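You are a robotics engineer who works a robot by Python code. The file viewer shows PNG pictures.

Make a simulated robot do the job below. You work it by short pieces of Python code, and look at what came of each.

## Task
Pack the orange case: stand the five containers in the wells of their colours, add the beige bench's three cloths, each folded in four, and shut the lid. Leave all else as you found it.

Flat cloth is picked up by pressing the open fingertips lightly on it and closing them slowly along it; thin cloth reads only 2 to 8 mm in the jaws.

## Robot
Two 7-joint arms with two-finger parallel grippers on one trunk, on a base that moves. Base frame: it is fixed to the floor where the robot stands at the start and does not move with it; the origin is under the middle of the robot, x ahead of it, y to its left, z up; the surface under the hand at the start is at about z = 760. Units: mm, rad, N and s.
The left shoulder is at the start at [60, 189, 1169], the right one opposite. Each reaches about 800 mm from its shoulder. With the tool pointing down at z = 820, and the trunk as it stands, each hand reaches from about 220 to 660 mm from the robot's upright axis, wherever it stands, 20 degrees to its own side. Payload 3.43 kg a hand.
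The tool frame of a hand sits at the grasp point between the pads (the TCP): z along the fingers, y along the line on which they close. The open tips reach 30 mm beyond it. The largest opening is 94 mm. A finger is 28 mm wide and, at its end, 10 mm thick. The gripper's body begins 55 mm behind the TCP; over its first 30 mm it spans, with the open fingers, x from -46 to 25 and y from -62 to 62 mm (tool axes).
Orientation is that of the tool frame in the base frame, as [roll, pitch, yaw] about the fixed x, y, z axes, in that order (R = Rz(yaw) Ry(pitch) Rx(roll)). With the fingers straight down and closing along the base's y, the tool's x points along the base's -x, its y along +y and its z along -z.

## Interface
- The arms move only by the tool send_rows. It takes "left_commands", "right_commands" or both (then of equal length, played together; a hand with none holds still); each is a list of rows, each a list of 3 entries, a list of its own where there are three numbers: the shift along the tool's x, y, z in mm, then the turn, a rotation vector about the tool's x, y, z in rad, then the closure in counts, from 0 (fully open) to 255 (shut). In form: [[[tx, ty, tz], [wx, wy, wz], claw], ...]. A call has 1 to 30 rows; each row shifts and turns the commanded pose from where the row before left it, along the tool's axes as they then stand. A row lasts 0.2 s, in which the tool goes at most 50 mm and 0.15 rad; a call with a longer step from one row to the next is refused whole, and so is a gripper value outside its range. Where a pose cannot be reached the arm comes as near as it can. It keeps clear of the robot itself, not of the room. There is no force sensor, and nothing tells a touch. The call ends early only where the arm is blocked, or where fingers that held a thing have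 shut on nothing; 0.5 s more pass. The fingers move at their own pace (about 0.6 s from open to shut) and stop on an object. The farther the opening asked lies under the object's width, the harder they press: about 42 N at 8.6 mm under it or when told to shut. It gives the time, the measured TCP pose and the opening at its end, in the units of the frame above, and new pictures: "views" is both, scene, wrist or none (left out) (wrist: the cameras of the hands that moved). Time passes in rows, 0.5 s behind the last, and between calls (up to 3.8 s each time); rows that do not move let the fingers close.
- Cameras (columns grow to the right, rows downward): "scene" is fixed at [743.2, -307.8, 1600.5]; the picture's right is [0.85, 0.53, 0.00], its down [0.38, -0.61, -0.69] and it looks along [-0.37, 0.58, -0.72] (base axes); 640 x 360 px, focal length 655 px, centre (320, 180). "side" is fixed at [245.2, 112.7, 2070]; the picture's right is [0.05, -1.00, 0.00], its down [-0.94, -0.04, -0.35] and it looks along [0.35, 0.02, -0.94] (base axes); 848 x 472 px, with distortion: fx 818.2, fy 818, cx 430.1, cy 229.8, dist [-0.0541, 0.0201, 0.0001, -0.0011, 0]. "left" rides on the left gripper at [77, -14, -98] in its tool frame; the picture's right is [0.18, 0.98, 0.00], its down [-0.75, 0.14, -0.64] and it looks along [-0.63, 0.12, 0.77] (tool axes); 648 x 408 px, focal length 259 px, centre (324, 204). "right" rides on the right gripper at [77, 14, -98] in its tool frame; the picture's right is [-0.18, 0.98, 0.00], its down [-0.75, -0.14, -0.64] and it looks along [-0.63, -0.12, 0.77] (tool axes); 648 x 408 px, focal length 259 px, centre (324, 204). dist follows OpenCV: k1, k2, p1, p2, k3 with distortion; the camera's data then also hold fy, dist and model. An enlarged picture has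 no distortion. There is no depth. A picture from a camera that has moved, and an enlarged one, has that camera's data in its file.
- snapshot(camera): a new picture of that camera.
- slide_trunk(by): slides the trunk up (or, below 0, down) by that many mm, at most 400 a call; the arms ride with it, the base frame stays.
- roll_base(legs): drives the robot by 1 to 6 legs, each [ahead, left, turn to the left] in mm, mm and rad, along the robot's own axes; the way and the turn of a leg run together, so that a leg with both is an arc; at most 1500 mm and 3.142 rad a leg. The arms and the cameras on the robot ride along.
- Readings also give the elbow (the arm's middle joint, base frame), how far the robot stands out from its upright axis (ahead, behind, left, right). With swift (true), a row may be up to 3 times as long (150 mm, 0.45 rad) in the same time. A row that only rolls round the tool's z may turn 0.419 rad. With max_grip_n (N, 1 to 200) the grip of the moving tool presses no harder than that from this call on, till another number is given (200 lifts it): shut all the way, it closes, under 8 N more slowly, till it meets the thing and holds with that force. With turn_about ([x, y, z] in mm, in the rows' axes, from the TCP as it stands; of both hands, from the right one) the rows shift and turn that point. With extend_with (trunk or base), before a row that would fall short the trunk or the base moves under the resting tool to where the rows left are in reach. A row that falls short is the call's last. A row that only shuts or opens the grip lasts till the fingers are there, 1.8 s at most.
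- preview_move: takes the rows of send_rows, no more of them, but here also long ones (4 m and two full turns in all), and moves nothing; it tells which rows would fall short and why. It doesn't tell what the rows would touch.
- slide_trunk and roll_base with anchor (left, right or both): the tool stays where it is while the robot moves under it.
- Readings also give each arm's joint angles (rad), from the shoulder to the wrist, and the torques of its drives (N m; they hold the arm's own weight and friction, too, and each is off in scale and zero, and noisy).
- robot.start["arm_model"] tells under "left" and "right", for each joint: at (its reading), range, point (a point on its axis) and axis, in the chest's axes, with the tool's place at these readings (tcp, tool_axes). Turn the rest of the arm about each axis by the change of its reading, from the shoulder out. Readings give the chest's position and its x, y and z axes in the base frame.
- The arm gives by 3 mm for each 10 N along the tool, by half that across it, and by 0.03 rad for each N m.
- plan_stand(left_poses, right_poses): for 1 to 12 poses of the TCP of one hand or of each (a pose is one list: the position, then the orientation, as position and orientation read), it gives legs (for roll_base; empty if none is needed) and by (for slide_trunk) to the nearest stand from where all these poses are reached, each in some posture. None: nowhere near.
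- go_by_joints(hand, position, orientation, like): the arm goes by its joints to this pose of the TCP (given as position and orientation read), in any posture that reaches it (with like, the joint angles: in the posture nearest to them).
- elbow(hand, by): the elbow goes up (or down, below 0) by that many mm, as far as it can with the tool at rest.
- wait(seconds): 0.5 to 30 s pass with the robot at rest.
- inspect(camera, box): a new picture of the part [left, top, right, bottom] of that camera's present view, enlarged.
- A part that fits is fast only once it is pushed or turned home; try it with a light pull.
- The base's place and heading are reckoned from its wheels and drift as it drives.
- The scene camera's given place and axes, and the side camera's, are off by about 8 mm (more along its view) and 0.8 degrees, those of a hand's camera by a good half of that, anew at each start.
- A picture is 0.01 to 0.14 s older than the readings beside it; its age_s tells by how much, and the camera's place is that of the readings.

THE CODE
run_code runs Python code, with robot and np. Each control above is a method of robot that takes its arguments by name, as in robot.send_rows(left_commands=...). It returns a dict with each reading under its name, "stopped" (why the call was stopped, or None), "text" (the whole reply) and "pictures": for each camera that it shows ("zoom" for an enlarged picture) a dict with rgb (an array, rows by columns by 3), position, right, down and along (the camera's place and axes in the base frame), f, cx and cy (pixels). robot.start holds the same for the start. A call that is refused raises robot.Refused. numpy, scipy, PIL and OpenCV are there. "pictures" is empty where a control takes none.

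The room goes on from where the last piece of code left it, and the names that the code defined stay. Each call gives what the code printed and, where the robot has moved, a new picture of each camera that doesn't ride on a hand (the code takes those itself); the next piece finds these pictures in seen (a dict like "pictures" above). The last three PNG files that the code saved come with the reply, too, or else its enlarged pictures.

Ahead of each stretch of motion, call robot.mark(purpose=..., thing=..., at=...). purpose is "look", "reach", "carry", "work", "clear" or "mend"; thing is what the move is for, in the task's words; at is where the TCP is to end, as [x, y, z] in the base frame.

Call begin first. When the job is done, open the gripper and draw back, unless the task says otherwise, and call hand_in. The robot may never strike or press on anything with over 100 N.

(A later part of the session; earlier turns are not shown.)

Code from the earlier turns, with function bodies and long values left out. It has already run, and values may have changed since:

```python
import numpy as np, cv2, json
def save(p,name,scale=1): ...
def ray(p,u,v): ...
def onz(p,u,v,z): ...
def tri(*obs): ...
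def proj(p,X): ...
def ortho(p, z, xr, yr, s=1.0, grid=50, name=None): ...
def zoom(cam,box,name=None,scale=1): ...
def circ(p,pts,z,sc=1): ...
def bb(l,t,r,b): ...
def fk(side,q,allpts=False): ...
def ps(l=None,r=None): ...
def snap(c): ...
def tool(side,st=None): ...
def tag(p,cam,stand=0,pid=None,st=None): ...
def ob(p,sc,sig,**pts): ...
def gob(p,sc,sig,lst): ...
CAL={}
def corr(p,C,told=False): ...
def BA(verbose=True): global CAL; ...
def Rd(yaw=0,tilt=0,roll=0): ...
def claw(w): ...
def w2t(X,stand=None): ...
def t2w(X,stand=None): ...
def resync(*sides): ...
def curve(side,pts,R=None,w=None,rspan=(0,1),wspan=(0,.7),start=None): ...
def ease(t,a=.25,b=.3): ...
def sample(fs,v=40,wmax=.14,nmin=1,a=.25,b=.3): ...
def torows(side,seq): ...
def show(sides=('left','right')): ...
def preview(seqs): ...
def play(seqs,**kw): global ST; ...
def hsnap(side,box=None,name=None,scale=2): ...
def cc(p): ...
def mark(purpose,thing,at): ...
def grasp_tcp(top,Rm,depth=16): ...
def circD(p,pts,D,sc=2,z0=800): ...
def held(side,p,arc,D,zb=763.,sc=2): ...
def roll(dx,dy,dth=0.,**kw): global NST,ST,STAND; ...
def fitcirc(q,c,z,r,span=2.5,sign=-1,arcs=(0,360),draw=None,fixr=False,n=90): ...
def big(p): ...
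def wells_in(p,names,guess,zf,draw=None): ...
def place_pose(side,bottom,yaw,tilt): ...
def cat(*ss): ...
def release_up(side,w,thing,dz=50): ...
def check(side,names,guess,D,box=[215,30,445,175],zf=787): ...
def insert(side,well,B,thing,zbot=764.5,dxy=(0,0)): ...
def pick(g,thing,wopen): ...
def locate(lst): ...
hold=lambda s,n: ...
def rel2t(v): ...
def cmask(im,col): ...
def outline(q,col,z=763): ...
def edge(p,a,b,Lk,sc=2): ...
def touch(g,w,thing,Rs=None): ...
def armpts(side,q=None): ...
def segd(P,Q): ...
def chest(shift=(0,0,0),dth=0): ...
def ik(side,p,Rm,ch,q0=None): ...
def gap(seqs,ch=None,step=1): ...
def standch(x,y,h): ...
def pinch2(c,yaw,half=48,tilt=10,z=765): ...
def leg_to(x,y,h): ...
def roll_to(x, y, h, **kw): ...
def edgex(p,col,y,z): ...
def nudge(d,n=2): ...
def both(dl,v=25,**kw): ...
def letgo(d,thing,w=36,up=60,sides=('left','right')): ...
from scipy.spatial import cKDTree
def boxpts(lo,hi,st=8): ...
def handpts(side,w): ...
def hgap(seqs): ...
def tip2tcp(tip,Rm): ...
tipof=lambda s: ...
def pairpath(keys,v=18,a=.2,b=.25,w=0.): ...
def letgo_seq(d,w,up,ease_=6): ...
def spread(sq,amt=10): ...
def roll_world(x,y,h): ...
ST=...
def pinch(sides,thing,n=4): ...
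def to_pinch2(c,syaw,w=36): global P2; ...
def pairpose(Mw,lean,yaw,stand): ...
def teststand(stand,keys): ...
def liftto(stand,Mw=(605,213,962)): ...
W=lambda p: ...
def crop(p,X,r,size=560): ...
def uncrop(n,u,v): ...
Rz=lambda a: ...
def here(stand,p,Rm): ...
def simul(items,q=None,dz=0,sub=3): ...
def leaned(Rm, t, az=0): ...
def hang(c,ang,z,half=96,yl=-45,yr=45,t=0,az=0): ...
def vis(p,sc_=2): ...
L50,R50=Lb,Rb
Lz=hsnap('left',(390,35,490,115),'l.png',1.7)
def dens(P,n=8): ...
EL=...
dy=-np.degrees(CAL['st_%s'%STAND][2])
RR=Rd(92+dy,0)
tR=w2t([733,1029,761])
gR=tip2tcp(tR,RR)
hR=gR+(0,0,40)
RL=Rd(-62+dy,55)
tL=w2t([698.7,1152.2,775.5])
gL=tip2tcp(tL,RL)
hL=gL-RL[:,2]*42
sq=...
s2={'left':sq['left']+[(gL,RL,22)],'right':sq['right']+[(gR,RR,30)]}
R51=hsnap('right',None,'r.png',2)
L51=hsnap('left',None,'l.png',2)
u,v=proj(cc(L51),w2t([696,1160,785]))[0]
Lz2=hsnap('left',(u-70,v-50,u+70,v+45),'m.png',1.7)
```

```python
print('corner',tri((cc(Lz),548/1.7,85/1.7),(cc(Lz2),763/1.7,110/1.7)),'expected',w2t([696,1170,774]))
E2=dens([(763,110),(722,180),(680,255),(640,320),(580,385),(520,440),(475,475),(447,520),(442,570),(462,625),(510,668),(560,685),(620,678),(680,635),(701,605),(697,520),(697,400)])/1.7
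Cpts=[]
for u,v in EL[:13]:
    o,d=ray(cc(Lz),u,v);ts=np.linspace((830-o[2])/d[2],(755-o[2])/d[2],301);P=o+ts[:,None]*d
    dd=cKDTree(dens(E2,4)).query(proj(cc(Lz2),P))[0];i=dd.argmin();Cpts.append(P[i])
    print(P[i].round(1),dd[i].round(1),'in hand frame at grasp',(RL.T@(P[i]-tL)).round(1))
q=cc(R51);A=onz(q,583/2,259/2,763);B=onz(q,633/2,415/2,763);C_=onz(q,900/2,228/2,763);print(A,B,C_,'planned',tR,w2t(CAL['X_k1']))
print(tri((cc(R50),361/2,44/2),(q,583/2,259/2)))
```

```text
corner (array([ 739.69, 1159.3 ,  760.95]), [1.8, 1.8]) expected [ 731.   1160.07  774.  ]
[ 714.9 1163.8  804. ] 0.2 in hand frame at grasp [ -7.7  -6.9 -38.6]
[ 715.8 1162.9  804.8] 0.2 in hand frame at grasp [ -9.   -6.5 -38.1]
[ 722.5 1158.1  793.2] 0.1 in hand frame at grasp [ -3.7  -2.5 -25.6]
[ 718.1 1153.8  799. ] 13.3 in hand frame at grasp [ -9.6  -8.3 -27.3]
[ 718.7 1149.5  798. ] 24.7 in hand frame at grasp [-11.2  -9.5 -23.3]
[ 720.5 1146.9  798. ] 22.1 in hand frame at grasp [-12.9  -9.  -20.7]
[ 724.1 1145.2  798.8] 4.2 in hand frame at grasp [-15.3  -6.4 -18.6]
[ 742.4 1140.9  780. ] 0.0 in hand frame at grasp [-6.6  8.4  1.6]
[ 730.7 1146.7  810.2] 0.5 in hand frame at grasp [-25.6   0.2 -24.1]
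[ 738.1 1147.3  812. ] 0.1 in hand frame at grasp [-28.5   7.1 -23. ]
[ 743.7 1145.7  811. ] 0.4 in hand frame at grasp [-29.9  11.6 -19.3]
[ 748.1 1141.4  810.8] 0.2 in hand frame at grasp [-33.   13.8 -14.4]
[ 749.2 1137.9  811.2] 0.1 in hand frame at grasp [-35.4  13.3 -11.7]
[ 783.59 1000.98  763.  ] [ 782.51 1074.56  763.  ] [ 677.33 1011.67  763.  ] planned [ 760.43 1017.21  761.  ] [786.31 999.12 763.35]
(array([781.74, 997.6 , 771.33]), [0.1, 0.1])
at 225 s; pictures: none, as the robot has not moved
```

```python
q1=cc(Lz);q2=cc(Lz2)
o1,d1=ray(q1,548/1.7,85/1.7);o2,d2=ray(q2,763/1.7,110/1.7)
t=np.linalg.lstsq(np.c_[d1,-d2],o2-o1,rcond=None)[0];K2=o2+t[1]*d2;q1=dict(q1);q1['position']=o1+(K2-(o1+t[0]*d1));print('corner',K2,'shift',q1['position']-o1)
E1=dens(EL[:14],12)
E2k=np.array([(763,110),(722,180),(680,255),(640,320),(580,385),(520,440),(475,475),(447,520),(442,570),(462,625),(510,668),(560,685),(620,678),(680,635)])/1.7
for u,v in E2k:
    o,d=ray(q2,u,v);ts=np.linspace(t[1]-25,t[1]+35,241);P=o+ts[:,None]*d
    dd,jj=cKDTree(E1).query(proj(q1,P));ii=[i for i in range(241) if dd[i]<25 and dd[i]==dd[max(0,i-10):i+11].min()]
    print((round(u*1.7),round(v*1.7)),[(P[i].round().tolist(),round(jj[i]/12,1),round(dd[i])) for i in ii])
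# the side edge on the bench
for uv in[(560,130),(572,200),(585,320)]:
    print(onz(q1,uv[0]/1.7,uv[1]/1.7,763),proj(q2,onz(q1,uv[0]/1.7,uv[1]/1.7,763))*1.7)
```

```text
corner [ 741.11 1160.1   761.61] shift [2.84 1.61 1.32]
(763, 110) [([741.0, 1160.0, 762.0], np.float64(0.0), 0), ([744.0, 1157.0, 760.0], np.float64(1.5), 1), ([758.0, 1138.0, 754.0], np.float64(6.6), 1)]
(722, 180) [([737.0, 1161.0, 768.0], np.float64(0.0), 0), ([740.0, 1158.0, 768.0], np.float64(1.5), 0), ([753.0, 1139.0, 762.0], np.float64(6.6), 1)]
(680, 255) [([734.0, 1162.0, 775.0], np.float64(0.1), 0), ([736.0, 1159.0, 775.0], np.float64(1.5), 0), ([748.0, 1141.0, 770.0], np.float64(6.6), 1)]
(640, 320) [([730.0, 1163.0, 782.0], np.float64(0.0), 1), ([732.0, 1159.0, 781.0], np.float64(1.6), 0), ([744.0, 1142.0, 778.0], np.float64(6.5), 1)]
(580, 385) [([725.0, 1163.0, 788.0], np.float64(0.0), 9), ([729.0, 1157.0, 787.0], np.float64(2.3), 0), ([737.0, 1144.0, 785.0], np.float64(6.2), 1)]
(520, 440) [([721.0, 1163.0, 793.0], np.float64(0.0), 21), ([725.0, 1155.0, 792.0], np.float64(2.9), 0), ([731.0, 1146.0, 791.0], np.float64(5.7), 1)]
(475, 475) [([725.0, 1149.0, 795.0], np.float64(4.7), 0)]
(447, 520) [([721.0, 1151.0, 799.0], np.float64(4.0), 1)]
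(442, 570) [([715.0, 1164.0, 804.0], np.float64(0.0), 22), ([719.0, 1156.0, 804.0], np.float64(3.0), 0), ([723.0, 1148.0, 804.0], np.float64(5.6), 1)]
(462, 625) [([716.0, 1166.0, 808.0], np.float64(0.0), 1), ([718.0, 1162.0, 808.0], np.float64(1.8), 0), ([726.0, 1148.0, 808.0], np.float64(6.5), 1)]
(510, 668) [([731.0, 1148.0, 811.0], np.float64(7.6), 1)]
(560, 685) [([737.0, 1149.0, 812.0], np.float64(8.4), 0), ([746.0, 1134.0, 813.0], np.float64(13.0), 21)]
(620, 678) [([743.0, 1148.0, 811.0], np.float64(9.2), 1), ([752.0, 1136.0, 811.0], np.float64(12.8), 1)]
(680, 635) [([751.0, 1146.0, 806.0], np.float64(10.1), 0), ([756.0, 1138.0, 806.0], np.float64(11.9), 0)]
[ 744.95 1156.76  763.  ] [[771.17 144.07]]
[ 751.54 1150.82  763.  ] [[786.76 171.66]]
[ 762.6 1139.7  763. ] [[802.17 213.57]]
at 225 s; pictures: none, as the robot has not moved
```

```python
tL2=tL+RL@np.array([2,4*np.sign(RL[0,1]),-2])+(0,1.2,0);gL=tip2tcp(tL2,RL);print(tL2,RL[:,1])
gR=np.array([756.3,1021,789.])
sq=sample({'left':curve('left',[gL-RL[:,2]*26,gL-RL[:,2]*3],RL,33,wspan=(0,.3)),'right':curve('right',[gR+(0,0,22),gR+(0,0,4)],RR,33,wspan=(0,.4))},v=12,b=.4)
sq['left']+=[(gL-RL[:,2]*k,RL,33) for k in(1.5,.5,0)];sq['right']+=[(gR+(0,0,k),RR,33) for k in(2,.7,0)]
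preview(sq);mark('reach','pink cloth',gL);play(sq)
R52=hsnap('right',(240,90,420,210),'r.png',1.7);L52=hsnap('left',(250,90,410,200),'l.png',1.7)
```

```text
[ 735.1  1147.46  775.01] [0.91 0.42 0.  ]
8 rows: every row is in reach
left [ 724.5 1167.1  792.8] err [-0.22 -2.63  0.58] rot [ 0.75  0.6  -2.21] w 33.6 q [0.094, 1.086, 0.789, 0.956, 1.731, 0.873, -2.766] tq [0.39, -12.29, -7.26, -2.2, 0.19, 1.0, -0.01]
right [ 757.3 1019.   790.8] err [ 1.  -2.   1.8] rot [ 4.93 -3.69 -3.51] w 33.0 q [-0.229, 1.316, 0.293, 0.749, 0.005, 0.777, -1.375] tq [-0.34, -21.23, -9.21, -2.78, 0.08, 0.0, -0.02]
t 226.5 chest [188.4, 1116.2, 1165.1] stopped None
at 227 s; pictures: scene, side, r.png, l.png
```

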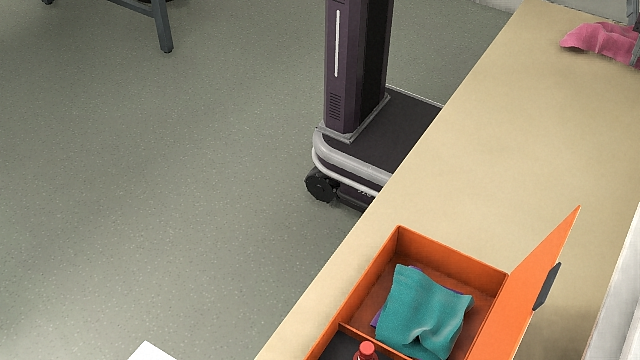

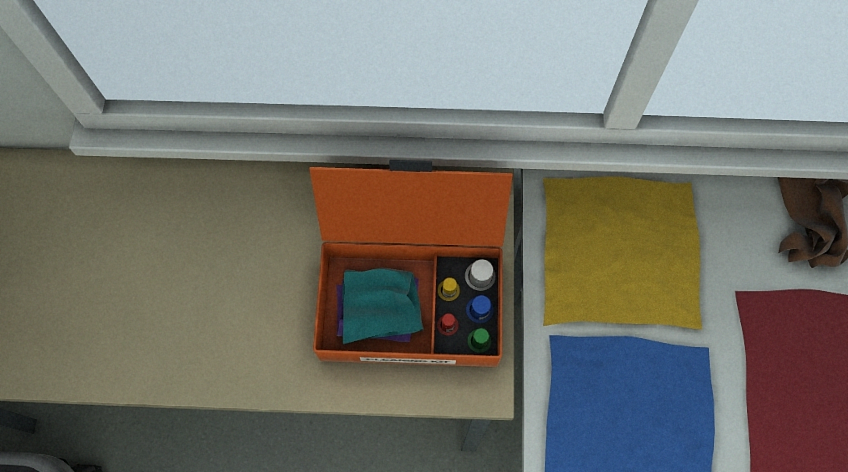

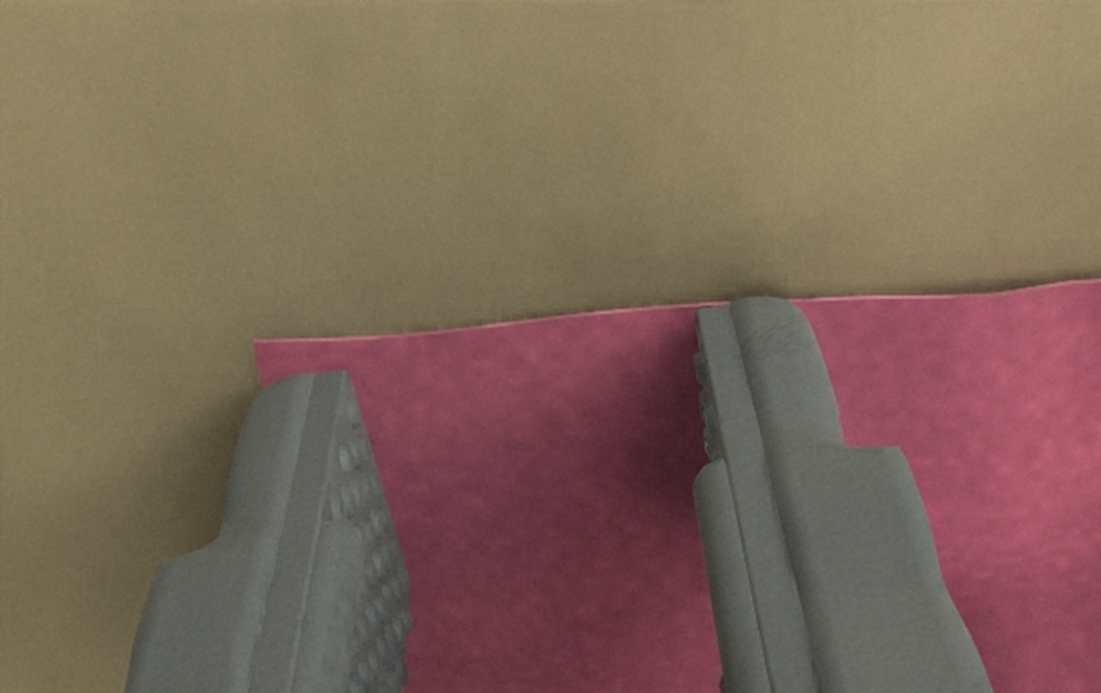

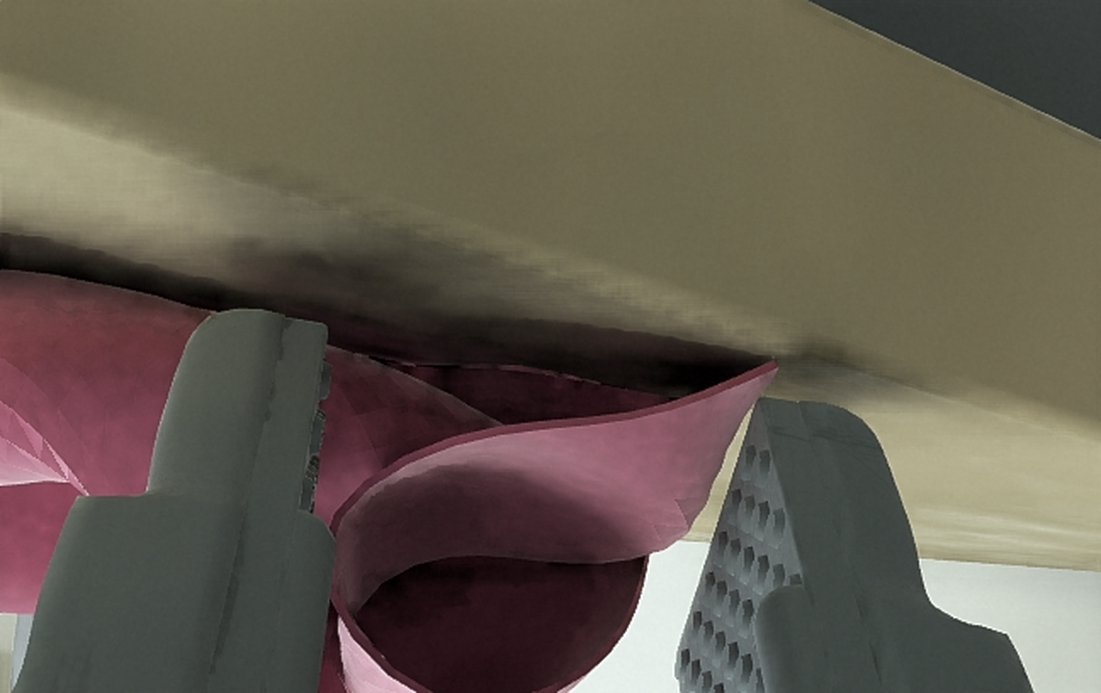

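```python
p,Rm=tool('left');tp=p+30*Rm[:,2]
X,e=tri((cc(L52),776/1.7,360/1.7),(cc(Lz2),763/1.7,110/1.7),(q1,548/1.7,85/1.7));print(X,e,Rm.T@(X-tp))
X,e=tri((cc(L52),776/1.7,360/1.7),(cc(Lz2),763/1.7,110/1.7));print(X,e,Rm.T@(X-tp))
for P in[(738,1159,768),(735,1160,775),(732,1159,781),(729,1157,787),(725,1155,792),(721,1151,799),(723,1148,804),(731,1148,811)]:
    print(P,(proj(cc(L52),P)[0]*1.7).round(),(Rm.T@(np.array(P)-tp)).round())
```

```text
[ 742.6  1160.82  761.22] [3.0, 1.7, 1.4] [18.21 13.79 -0.97]
[ 734.25 1172.76  764.64] [2.1, 2.1] [ 23.65  11.23 -14.67]
(738, 1159, 768) [666. 429.] [13.  9. -5.]
(735, 1160, 775) [629. 512.] [  8.   7. -11.]
(732, 1159, 781) [579. 583.] [  4.   3. -15.]
(729, 1157, 787) [522. 653.] [ -2.  -0. -18.]
(725, 1155, 792) [456. 708.] [ -6.  -5. -20.]
(721, 1151, 799) [375. 785.] [-13. -10. -23.]
(723, 1148, 804) [372. 840.] [-19.  -9. -23.]
(731, 1148, 811) [445. 926.] [-26.  -2. -24.]
at 227 s; pictures: none, as the robot has not moved
```

```python
L53=hsnap('left',(200,90,460,270),'l.png',1.9);R53=hsnap('right',None,'r.png',2)
```

```text
at 227 s; pictures: l.png, r.png
```

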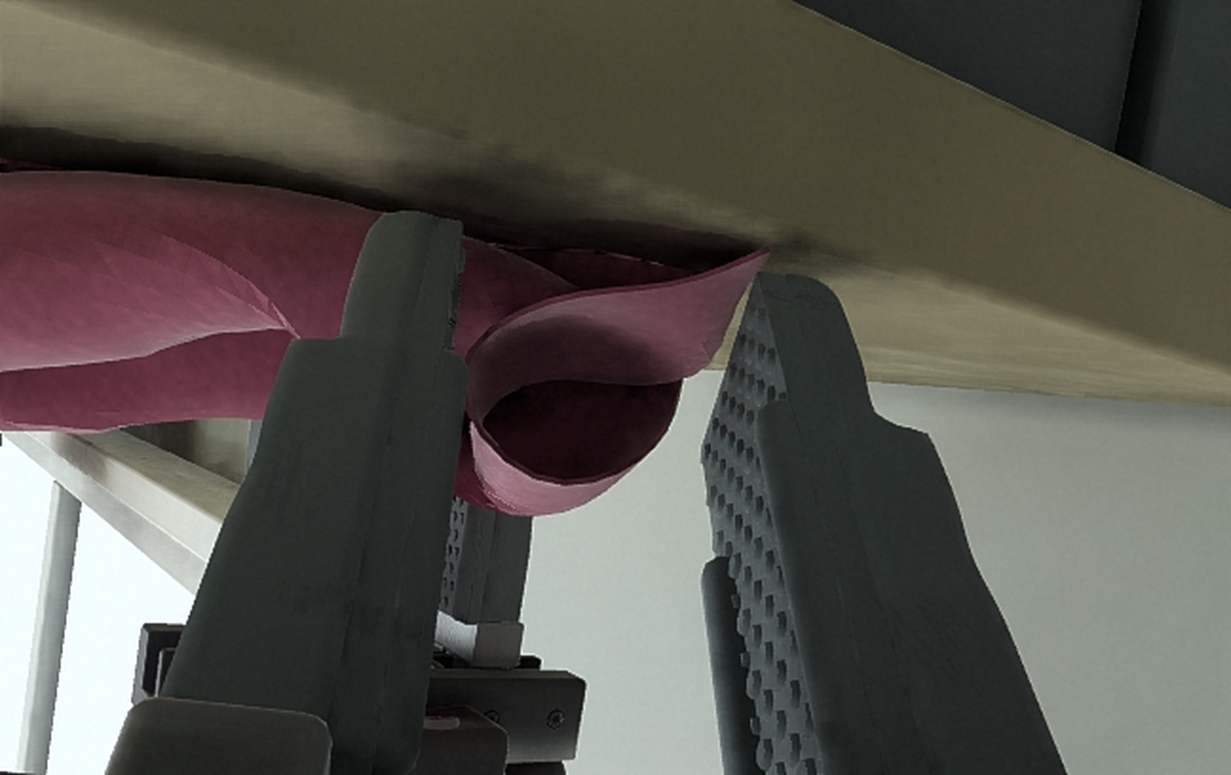

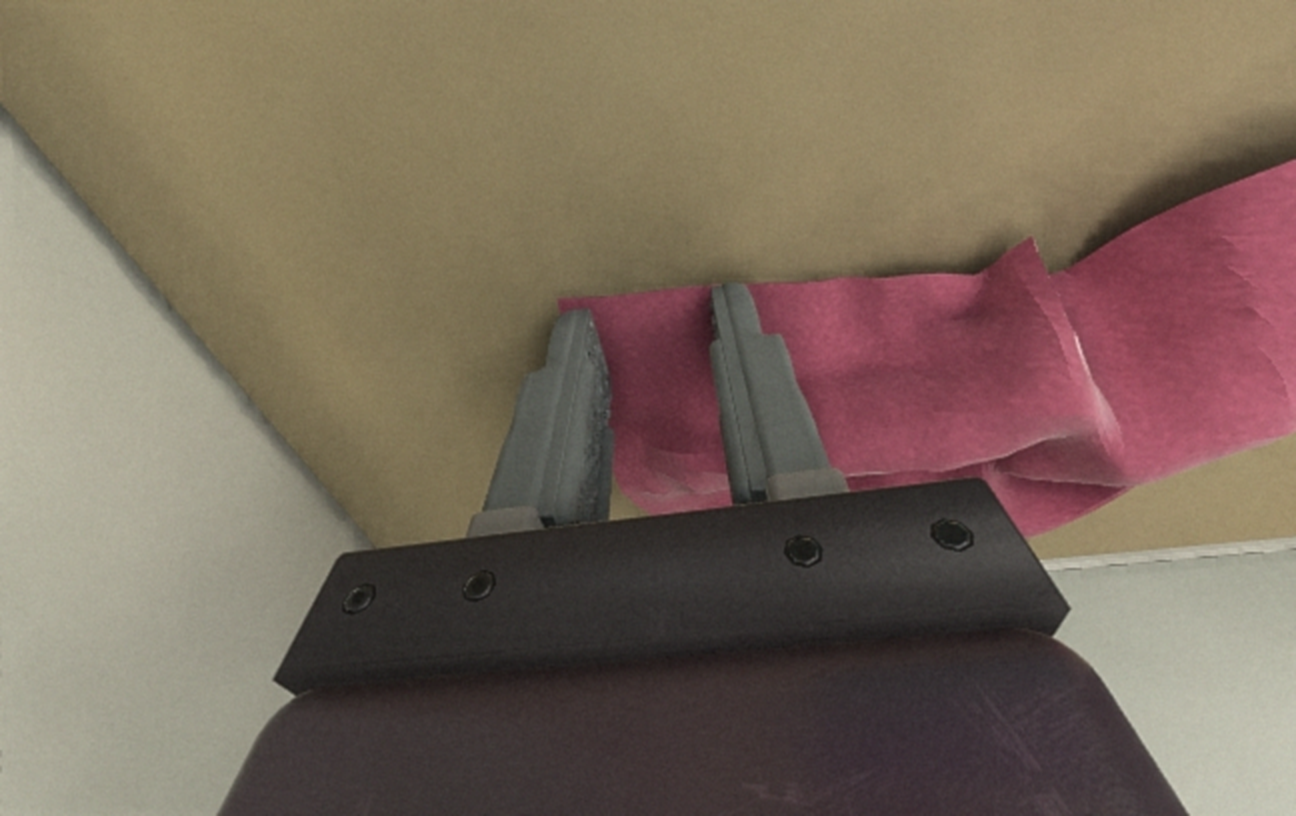

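```python
q3=cc(L53);print(q2['f'],q3['f'])
cen=np.array([737,1147,802.]);d2_=(cen-q2['position'])@q2['along'];wd=(701-442)/1.7*d2_/q2['f'];print('width',wd,'depth then',d2_,'model depth now',(cen-q3['position'])@q3['along'],'size depth now',wd*q3['f']/((682-470)/1.9))
for P in[(741,1160,762),(735,1160,775),(729,1157,787),(721,1151,799),(723,1148,804),(731,1148,811),(743,1148,811),(751,1146,806)]:
    print(P,(proj(q3,P)[0]*1.9).round())
for uv in[(768,250),(690,277),(600,288),(520,305),(470,355),(470,410),(510,465),(570,480),(640,455),(680,400),(700,372)]:
    o,d=ray(q3,uv[0]/1.9,uv[1]/1.9);print(uv,[(Rm.T@(o+d*k/(d@q3['along'])-tp)).round().tolist() for k in(125,135,145,155)])
# bench edge check
print([ (proj(q3,w2t([x,1173,760]))[0]*1.9).round() for x in(660,700,760)],[ (proj(q2,w2t([x,1173,760]))[0]*1.7).round() for x in(680,700,740)])
```

```text
1113.2 587.5
width 23.39805384971995 depth then 170.96298466163717 model depth now 140.9873786494114 size depth now 123.19847929127309
(741, 1160, 762) [728. 245.]
(735, 1160, 775) [669. 350.]
(729, 1157, 787) [596. 446.]
(721, 1151, 799) [495. 536.]
(723, 1148, 804) [493. 574.]
(731, 1148, 811) [543. 632.]
(743, 1148, 811) [624. 634.]
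(751, 1146, 806) [671. 595.]
(768, 250) [[20.0, 16.0, -5.0], [15.0, 18.0, 4.0], [11.0, 21.0, 13.0], [7.0, 23.0, 22.0]]
(690, 277) [[16.0, 7.0, -7.0], [11.0, 9.0, 2.0], [7.0, 11.0, 10.0], [2.0, 13.0, 19.0]]
(600, 288) [[13.0, -2.0, -8.0], [8.0, -1.0, 1.0], [3.0, -0.0, 10.0], [-2.0, 1.0, 18.0]]
(520, 305) [[10.0, -11.0, -9.0], [5.0, -10.0, -0.0], [-0.0, -10.0, 8.0], [-5.0, -10.0, 17.0]]
(470, 355) [[5.0, -16.0, -13.0], [-1.0, -16.0, -4.0], [-6.0, -16.0, 4.0], [-12.0, -16.0, 13.0]]
(470, 410) [[0.0, -15.0, -17.0], [-6.0, -15.0, -9.0], [-12.0, -15.0, -0.0], [-18.0, -15.0, 8.0]]
(510, 465) [[-4.0, -10.0, -21.0], [-10.0, -9.0, -13.0], [-16.0, -9.0, -5.0], [-22.0, -8.0, 3.0]]
(570, 480) [[-4.0, -3.0, -22.0], [-10.0, -2.0, -14.0], [-16.0, -1.0, -6.0], [-22.0, 0.0, 1.0]]
(640, 455) [[-0.0, 5.0, -20.0], [-6.0, 6.0, -12.0], [-12.0, 8.0, -4.0], [-18.0, 9.0, 4.0]]
(680, 400) [[5.0, 8.0, -16.0], [-0.0, 10.0, -8.0], [-6.0, 12.0, 0.0], [-11.0, 14.0, 8.0]]
(700, 372) [[8.0, 10.0, -14.0], [3.0, 12.0, -6.0], [-3.0, 14.0, 3.0], [-8.0, 16.0, 11.0]]
[array([369., 119.]), array([705., 216.]), array([1027.,  308.])] [array([528., -11.]), array([730.,  65.]), array([1054.,  188.])]
at 227 s; pictures: none, as the robot has not moved
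```

```python
mark('reach','pink cloth',gL)
play({'left':[(gL,RL,w) for w in(29,25,21,17,14)]})
L54=hsnap('left',(200,90,460,270),'l.png',1.9)
```

```text
left [ 725.1 1167.6  792.5] err [ 0.38 -2.13  0.28] rot [ 0.14  4.25 -2.27] w 13.5 q [0.096, 1.089, 0.784, 0.955, 1.724, 0.874, -2.758] tq [0.47, -12.97, -7.09, -1.85, 0.17, 1.02, -0.02]
t 228.5 chest [188.4, 1116.2, 1165.0] stopped None
at 229 s; pictures: scene, side, l.png
```

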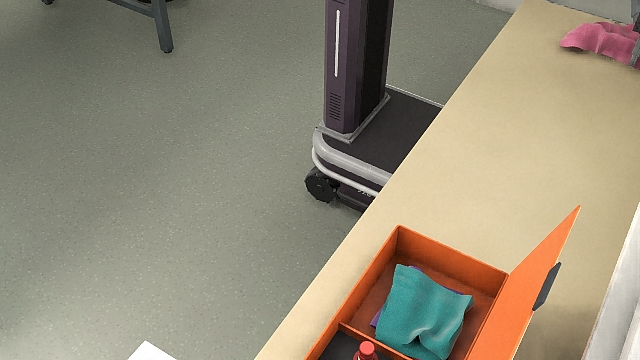

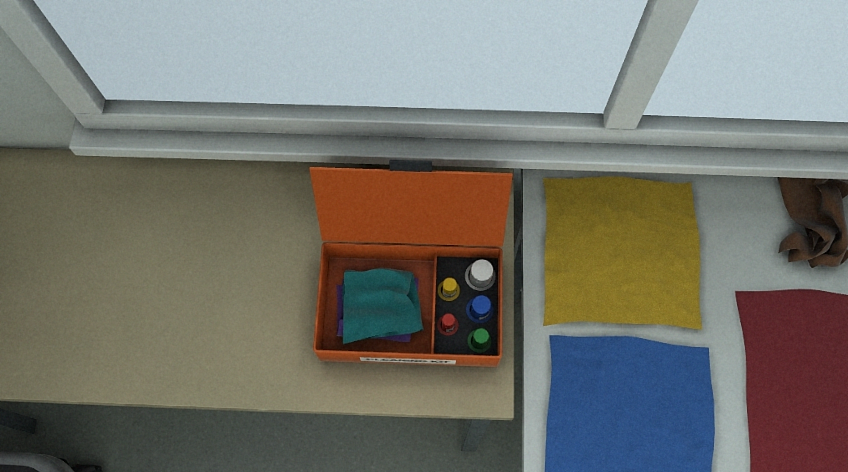

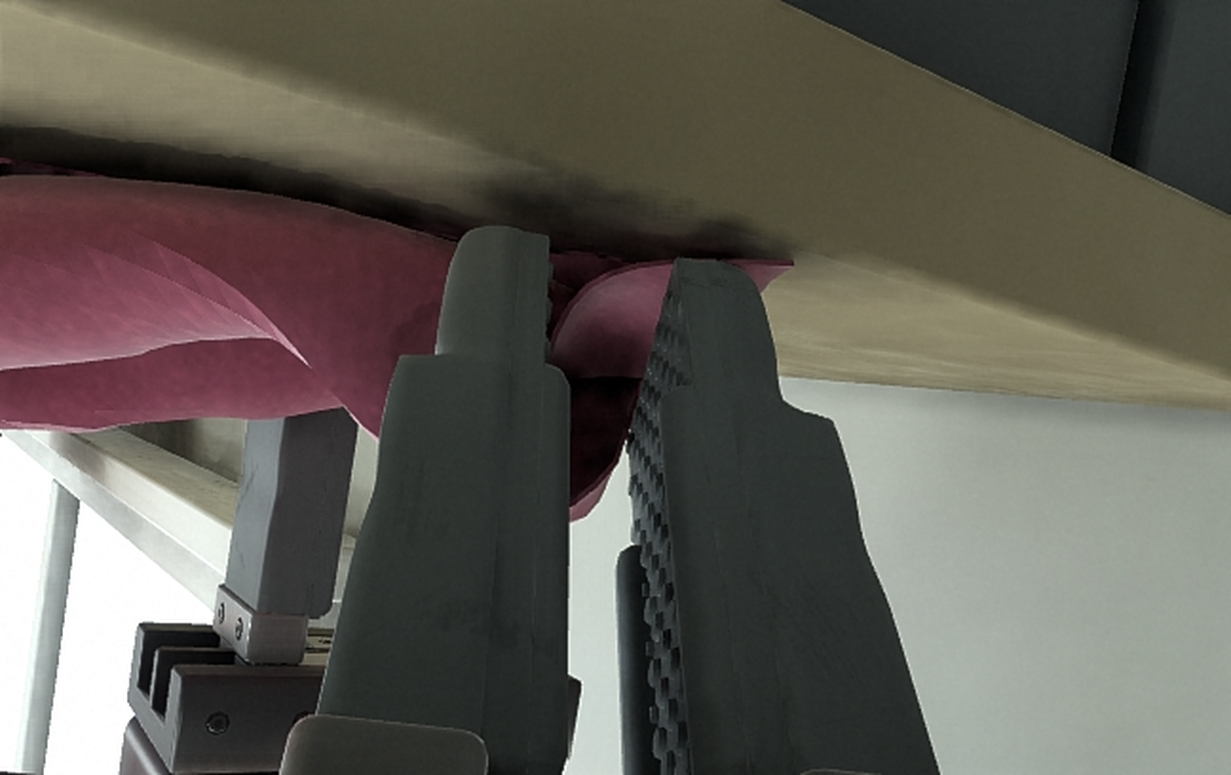

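```python
mark('mend','pink cloth',hL)
sq={'left':[(gL-RL[:,2]*a+(0,0,h),RL,w) for a,h,w in[(1,1,22),(4,2,30),(12,2,33),(26,2,33),(42,2,33),(50,2,33)]],
    'right':[(gR,RR,w) for w in(33,26,19,12,6,0)]}
play(sq)
R55=hsnap('right',None,'r.png',1.7);L55=hsnap('left',None,'l.png',1.7)
```

```text
left [ 707.  1204.7  822.8] err [-0.42 -2.16 -0.09] rot [ 4.49 -2.73 -0.66] w 33.6 q [0.192, 0.93, 0.855, 1.079, 1.662, 0.902, -2.808] tq [0.49, -11.64, -7.38, -2.31, 0.06, 1.06, -0.01]
right [ 757.4 1019.1  790.8] err [ 1.1 -1.9  1.8] rot [ 2.93 -3.65 -3.5 ] w 1.5 q [-0.229, 1.318, 0.291, 0.747, 0.005, 0.778, -1.375] tq [0.45, -21.28, -8.84, -2.56, -0.12, 0.04, -0.02]
t 230.2 chest [188.3, 1116.6, 1165.0] stopped None
at 230 s; pictures: scene, side, r.png, l.png
```

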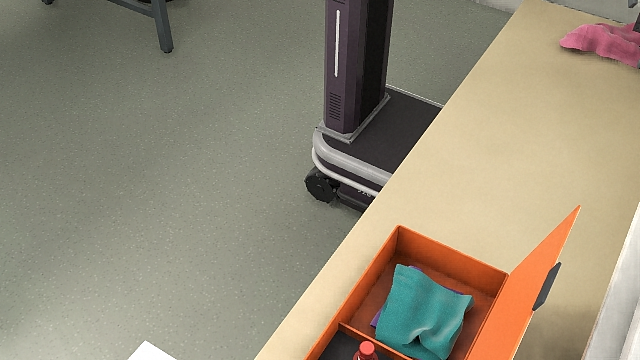

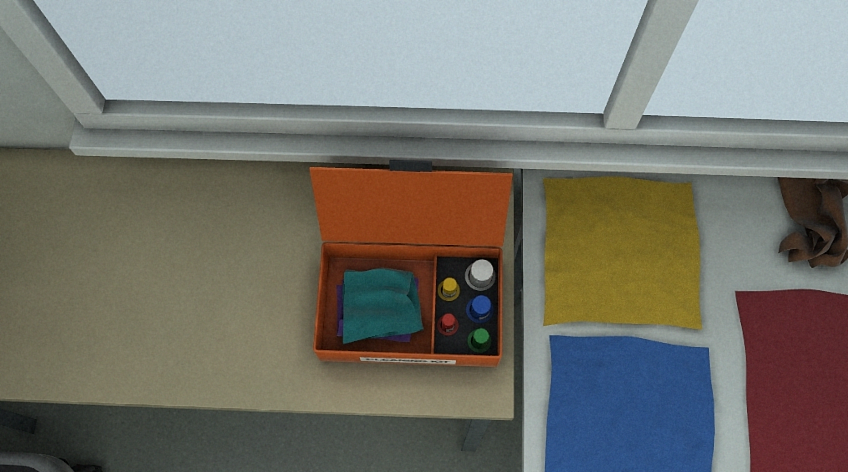

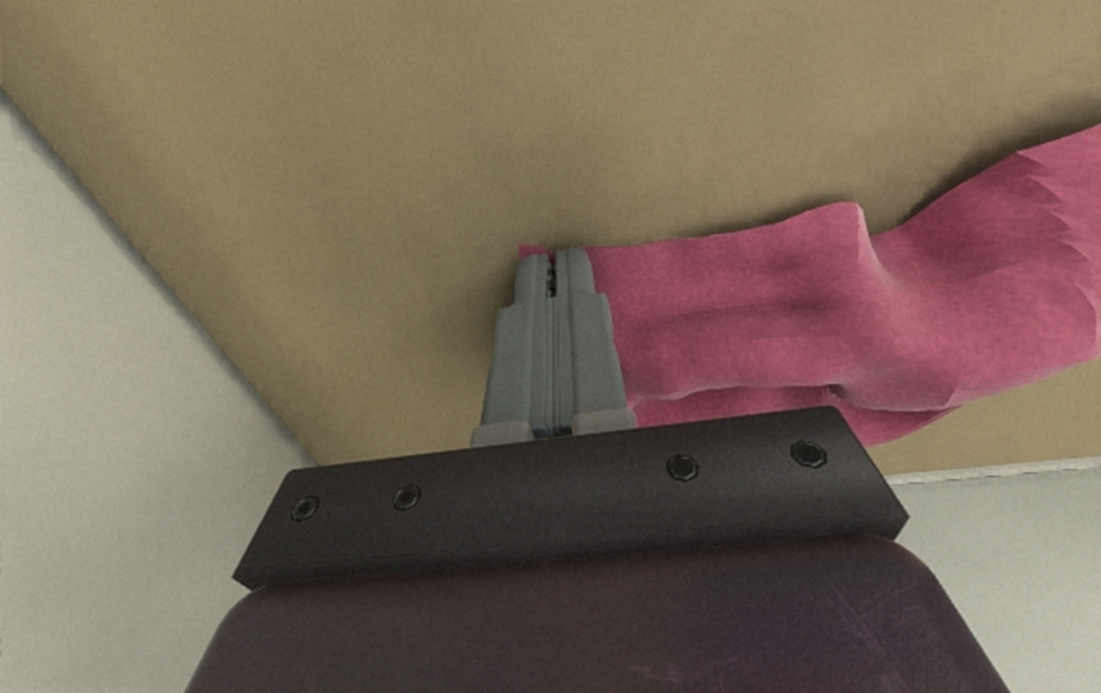

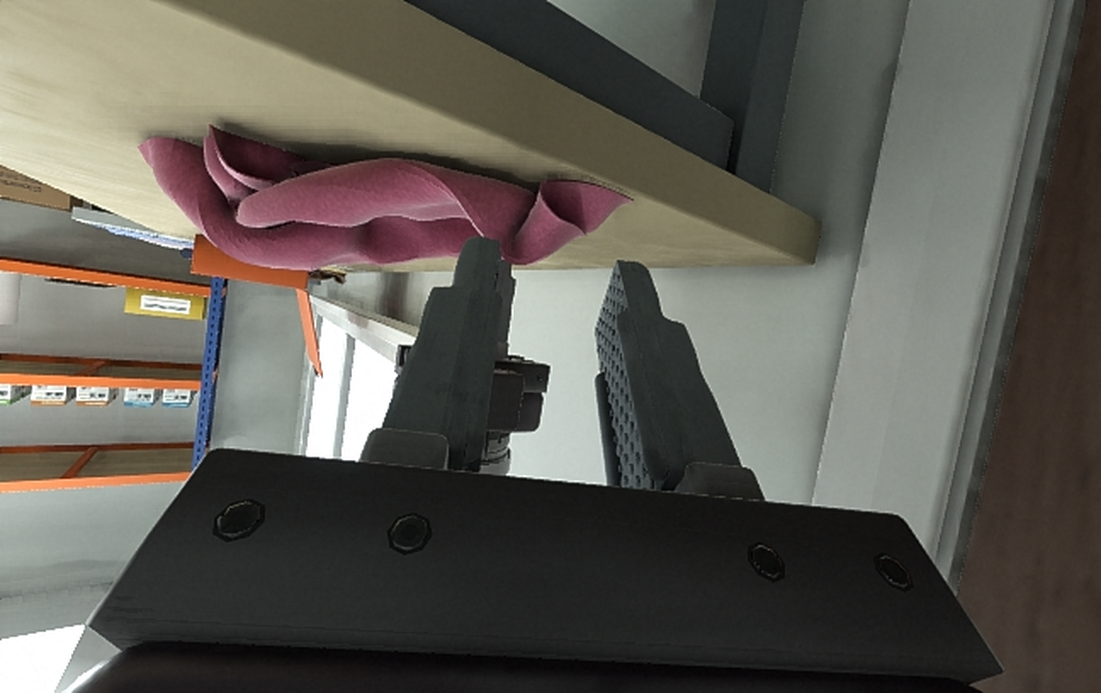

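```python
RRh=leaned(RR,10,0)
sq=sample({'right':curve('right',[(752,1012,850),(715,975,960),(660,950,1050),(640,945,1075)],RRh,0.,rspan=(.1,.9))},v=26)
gap(sq,step=3);preview(sq)
mark('work','pink cloth',sq['right'][-1][0]);play(sq)
R56=hsnap('right',None,'r.png',1.7);L56=hsnap('left',None,'l.png',2)
S56=tag(zoom('scene',(520,0,640,80),'s.png',1.6),'scene')
```

```text
arm gap 304 321 360 376 377 377 q [0.2, 0.94, 0.85, 1.07, 1.65, 0.91, -2.8] [-0.1, 0.14, 0.48, 1.68, -0.02, 0.66, -1.49]
16 rows: every row is in reach
right [ 640.2  941.8 1074.9] err [ 0.2 -3.2 -0.1] rot [ 3.92 -0.16 -3.77] w 1.5 q [-0.096, 0.12, 0.51, 1.663, -0.009, 0.672, -1.497] tq [0.36, -13.64, -10.23, -4.01, 0.01, -0.15, -0.05]
t 233.7 chest [187.9, 1116.1, 1164.9] stopped None
at 235 s; pictures: scene, side, r.png, l.png, s.png
```

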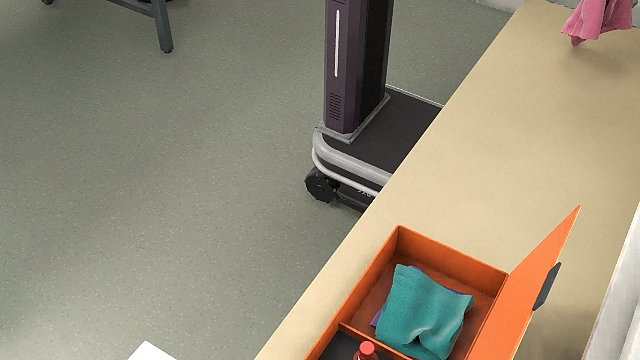

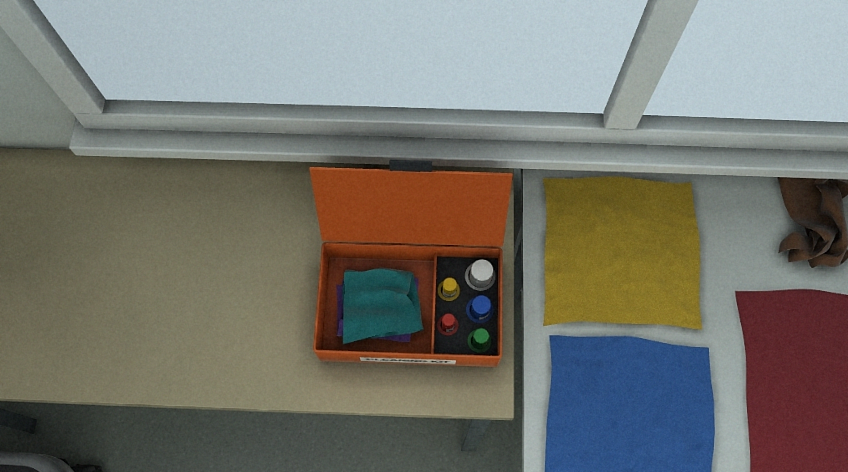

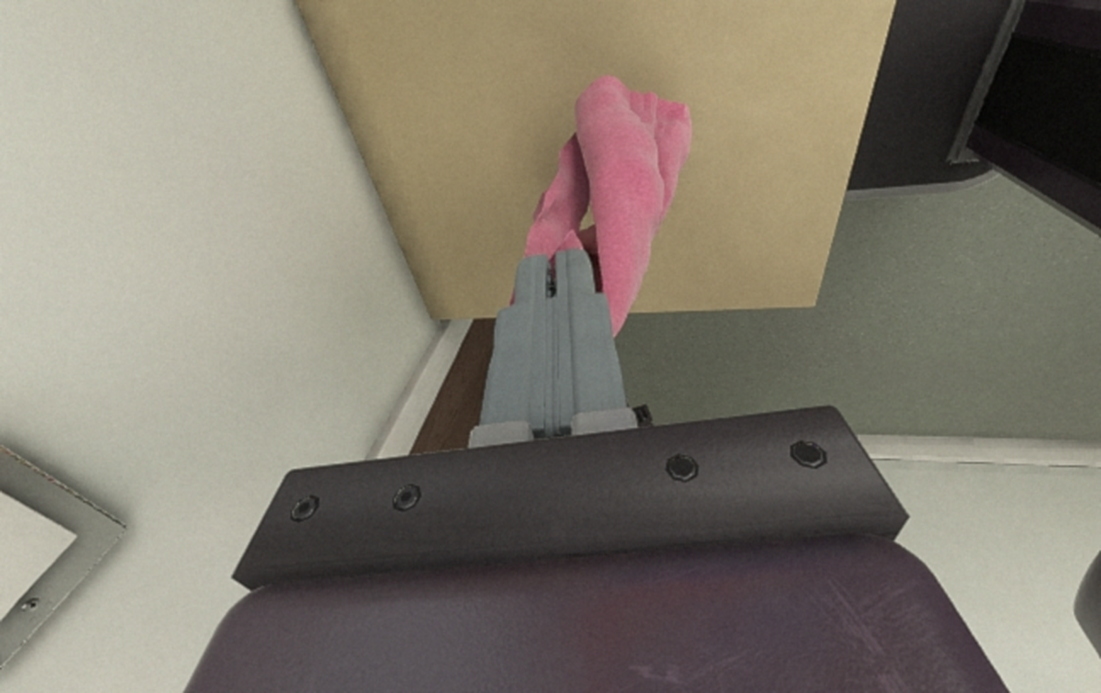

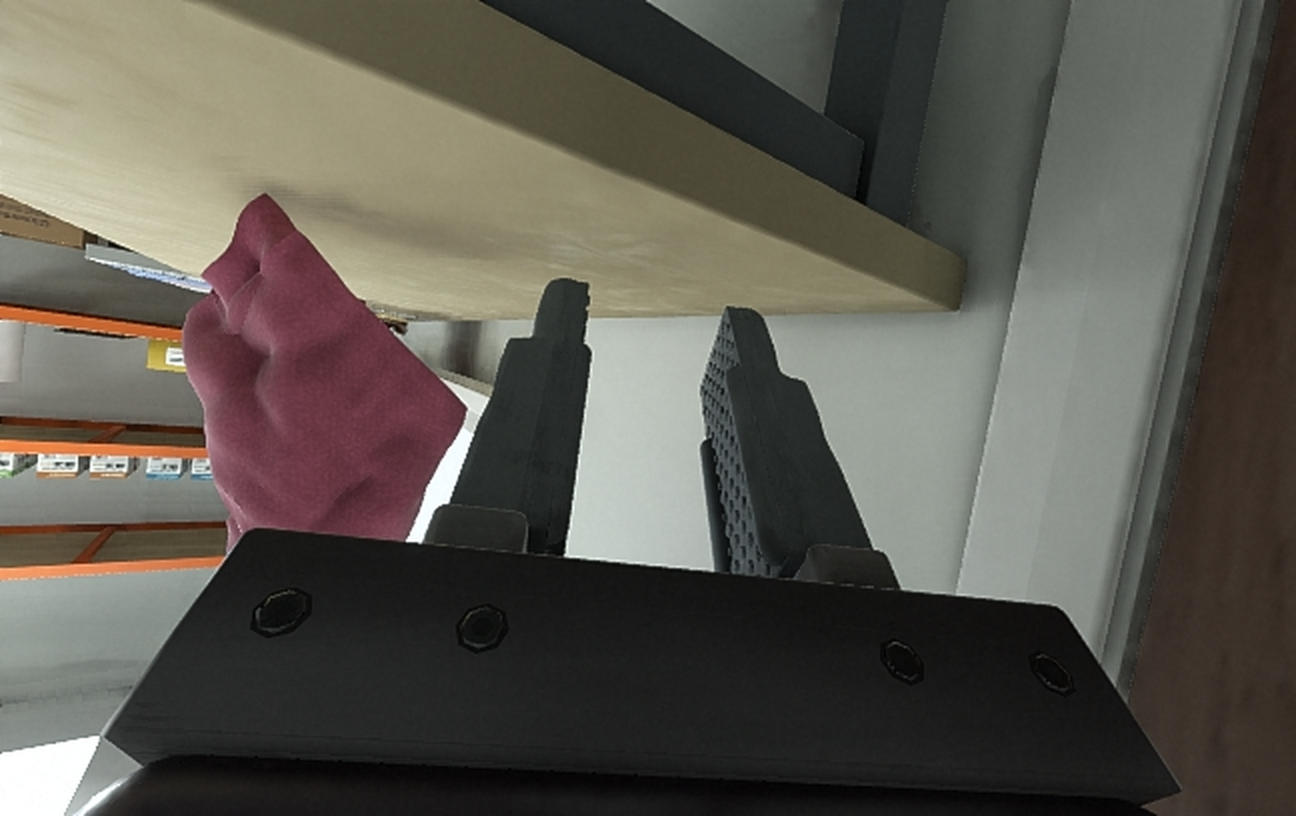

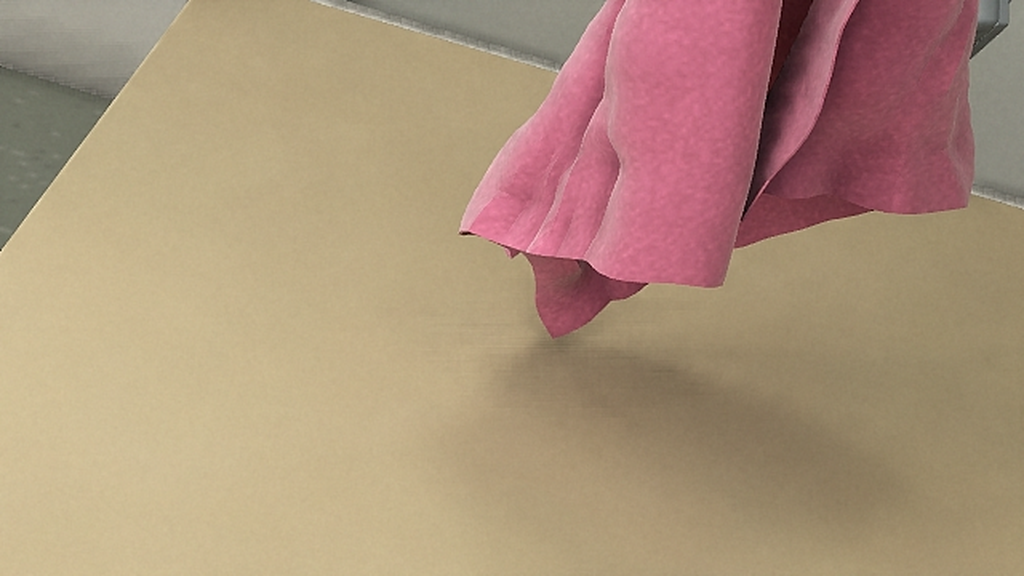

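```python
R57=hsnap('right',(270,30,430,170),'r.png',1.9);L57=hsnap('left',(60,85,270,275),'l.png',1.9)
S57=tag(zoom('scene',(555,0,640,52),'s.png',1.8),'scene')
```

```text
at 236 s; pictures: r.png, l.png, s.png
```

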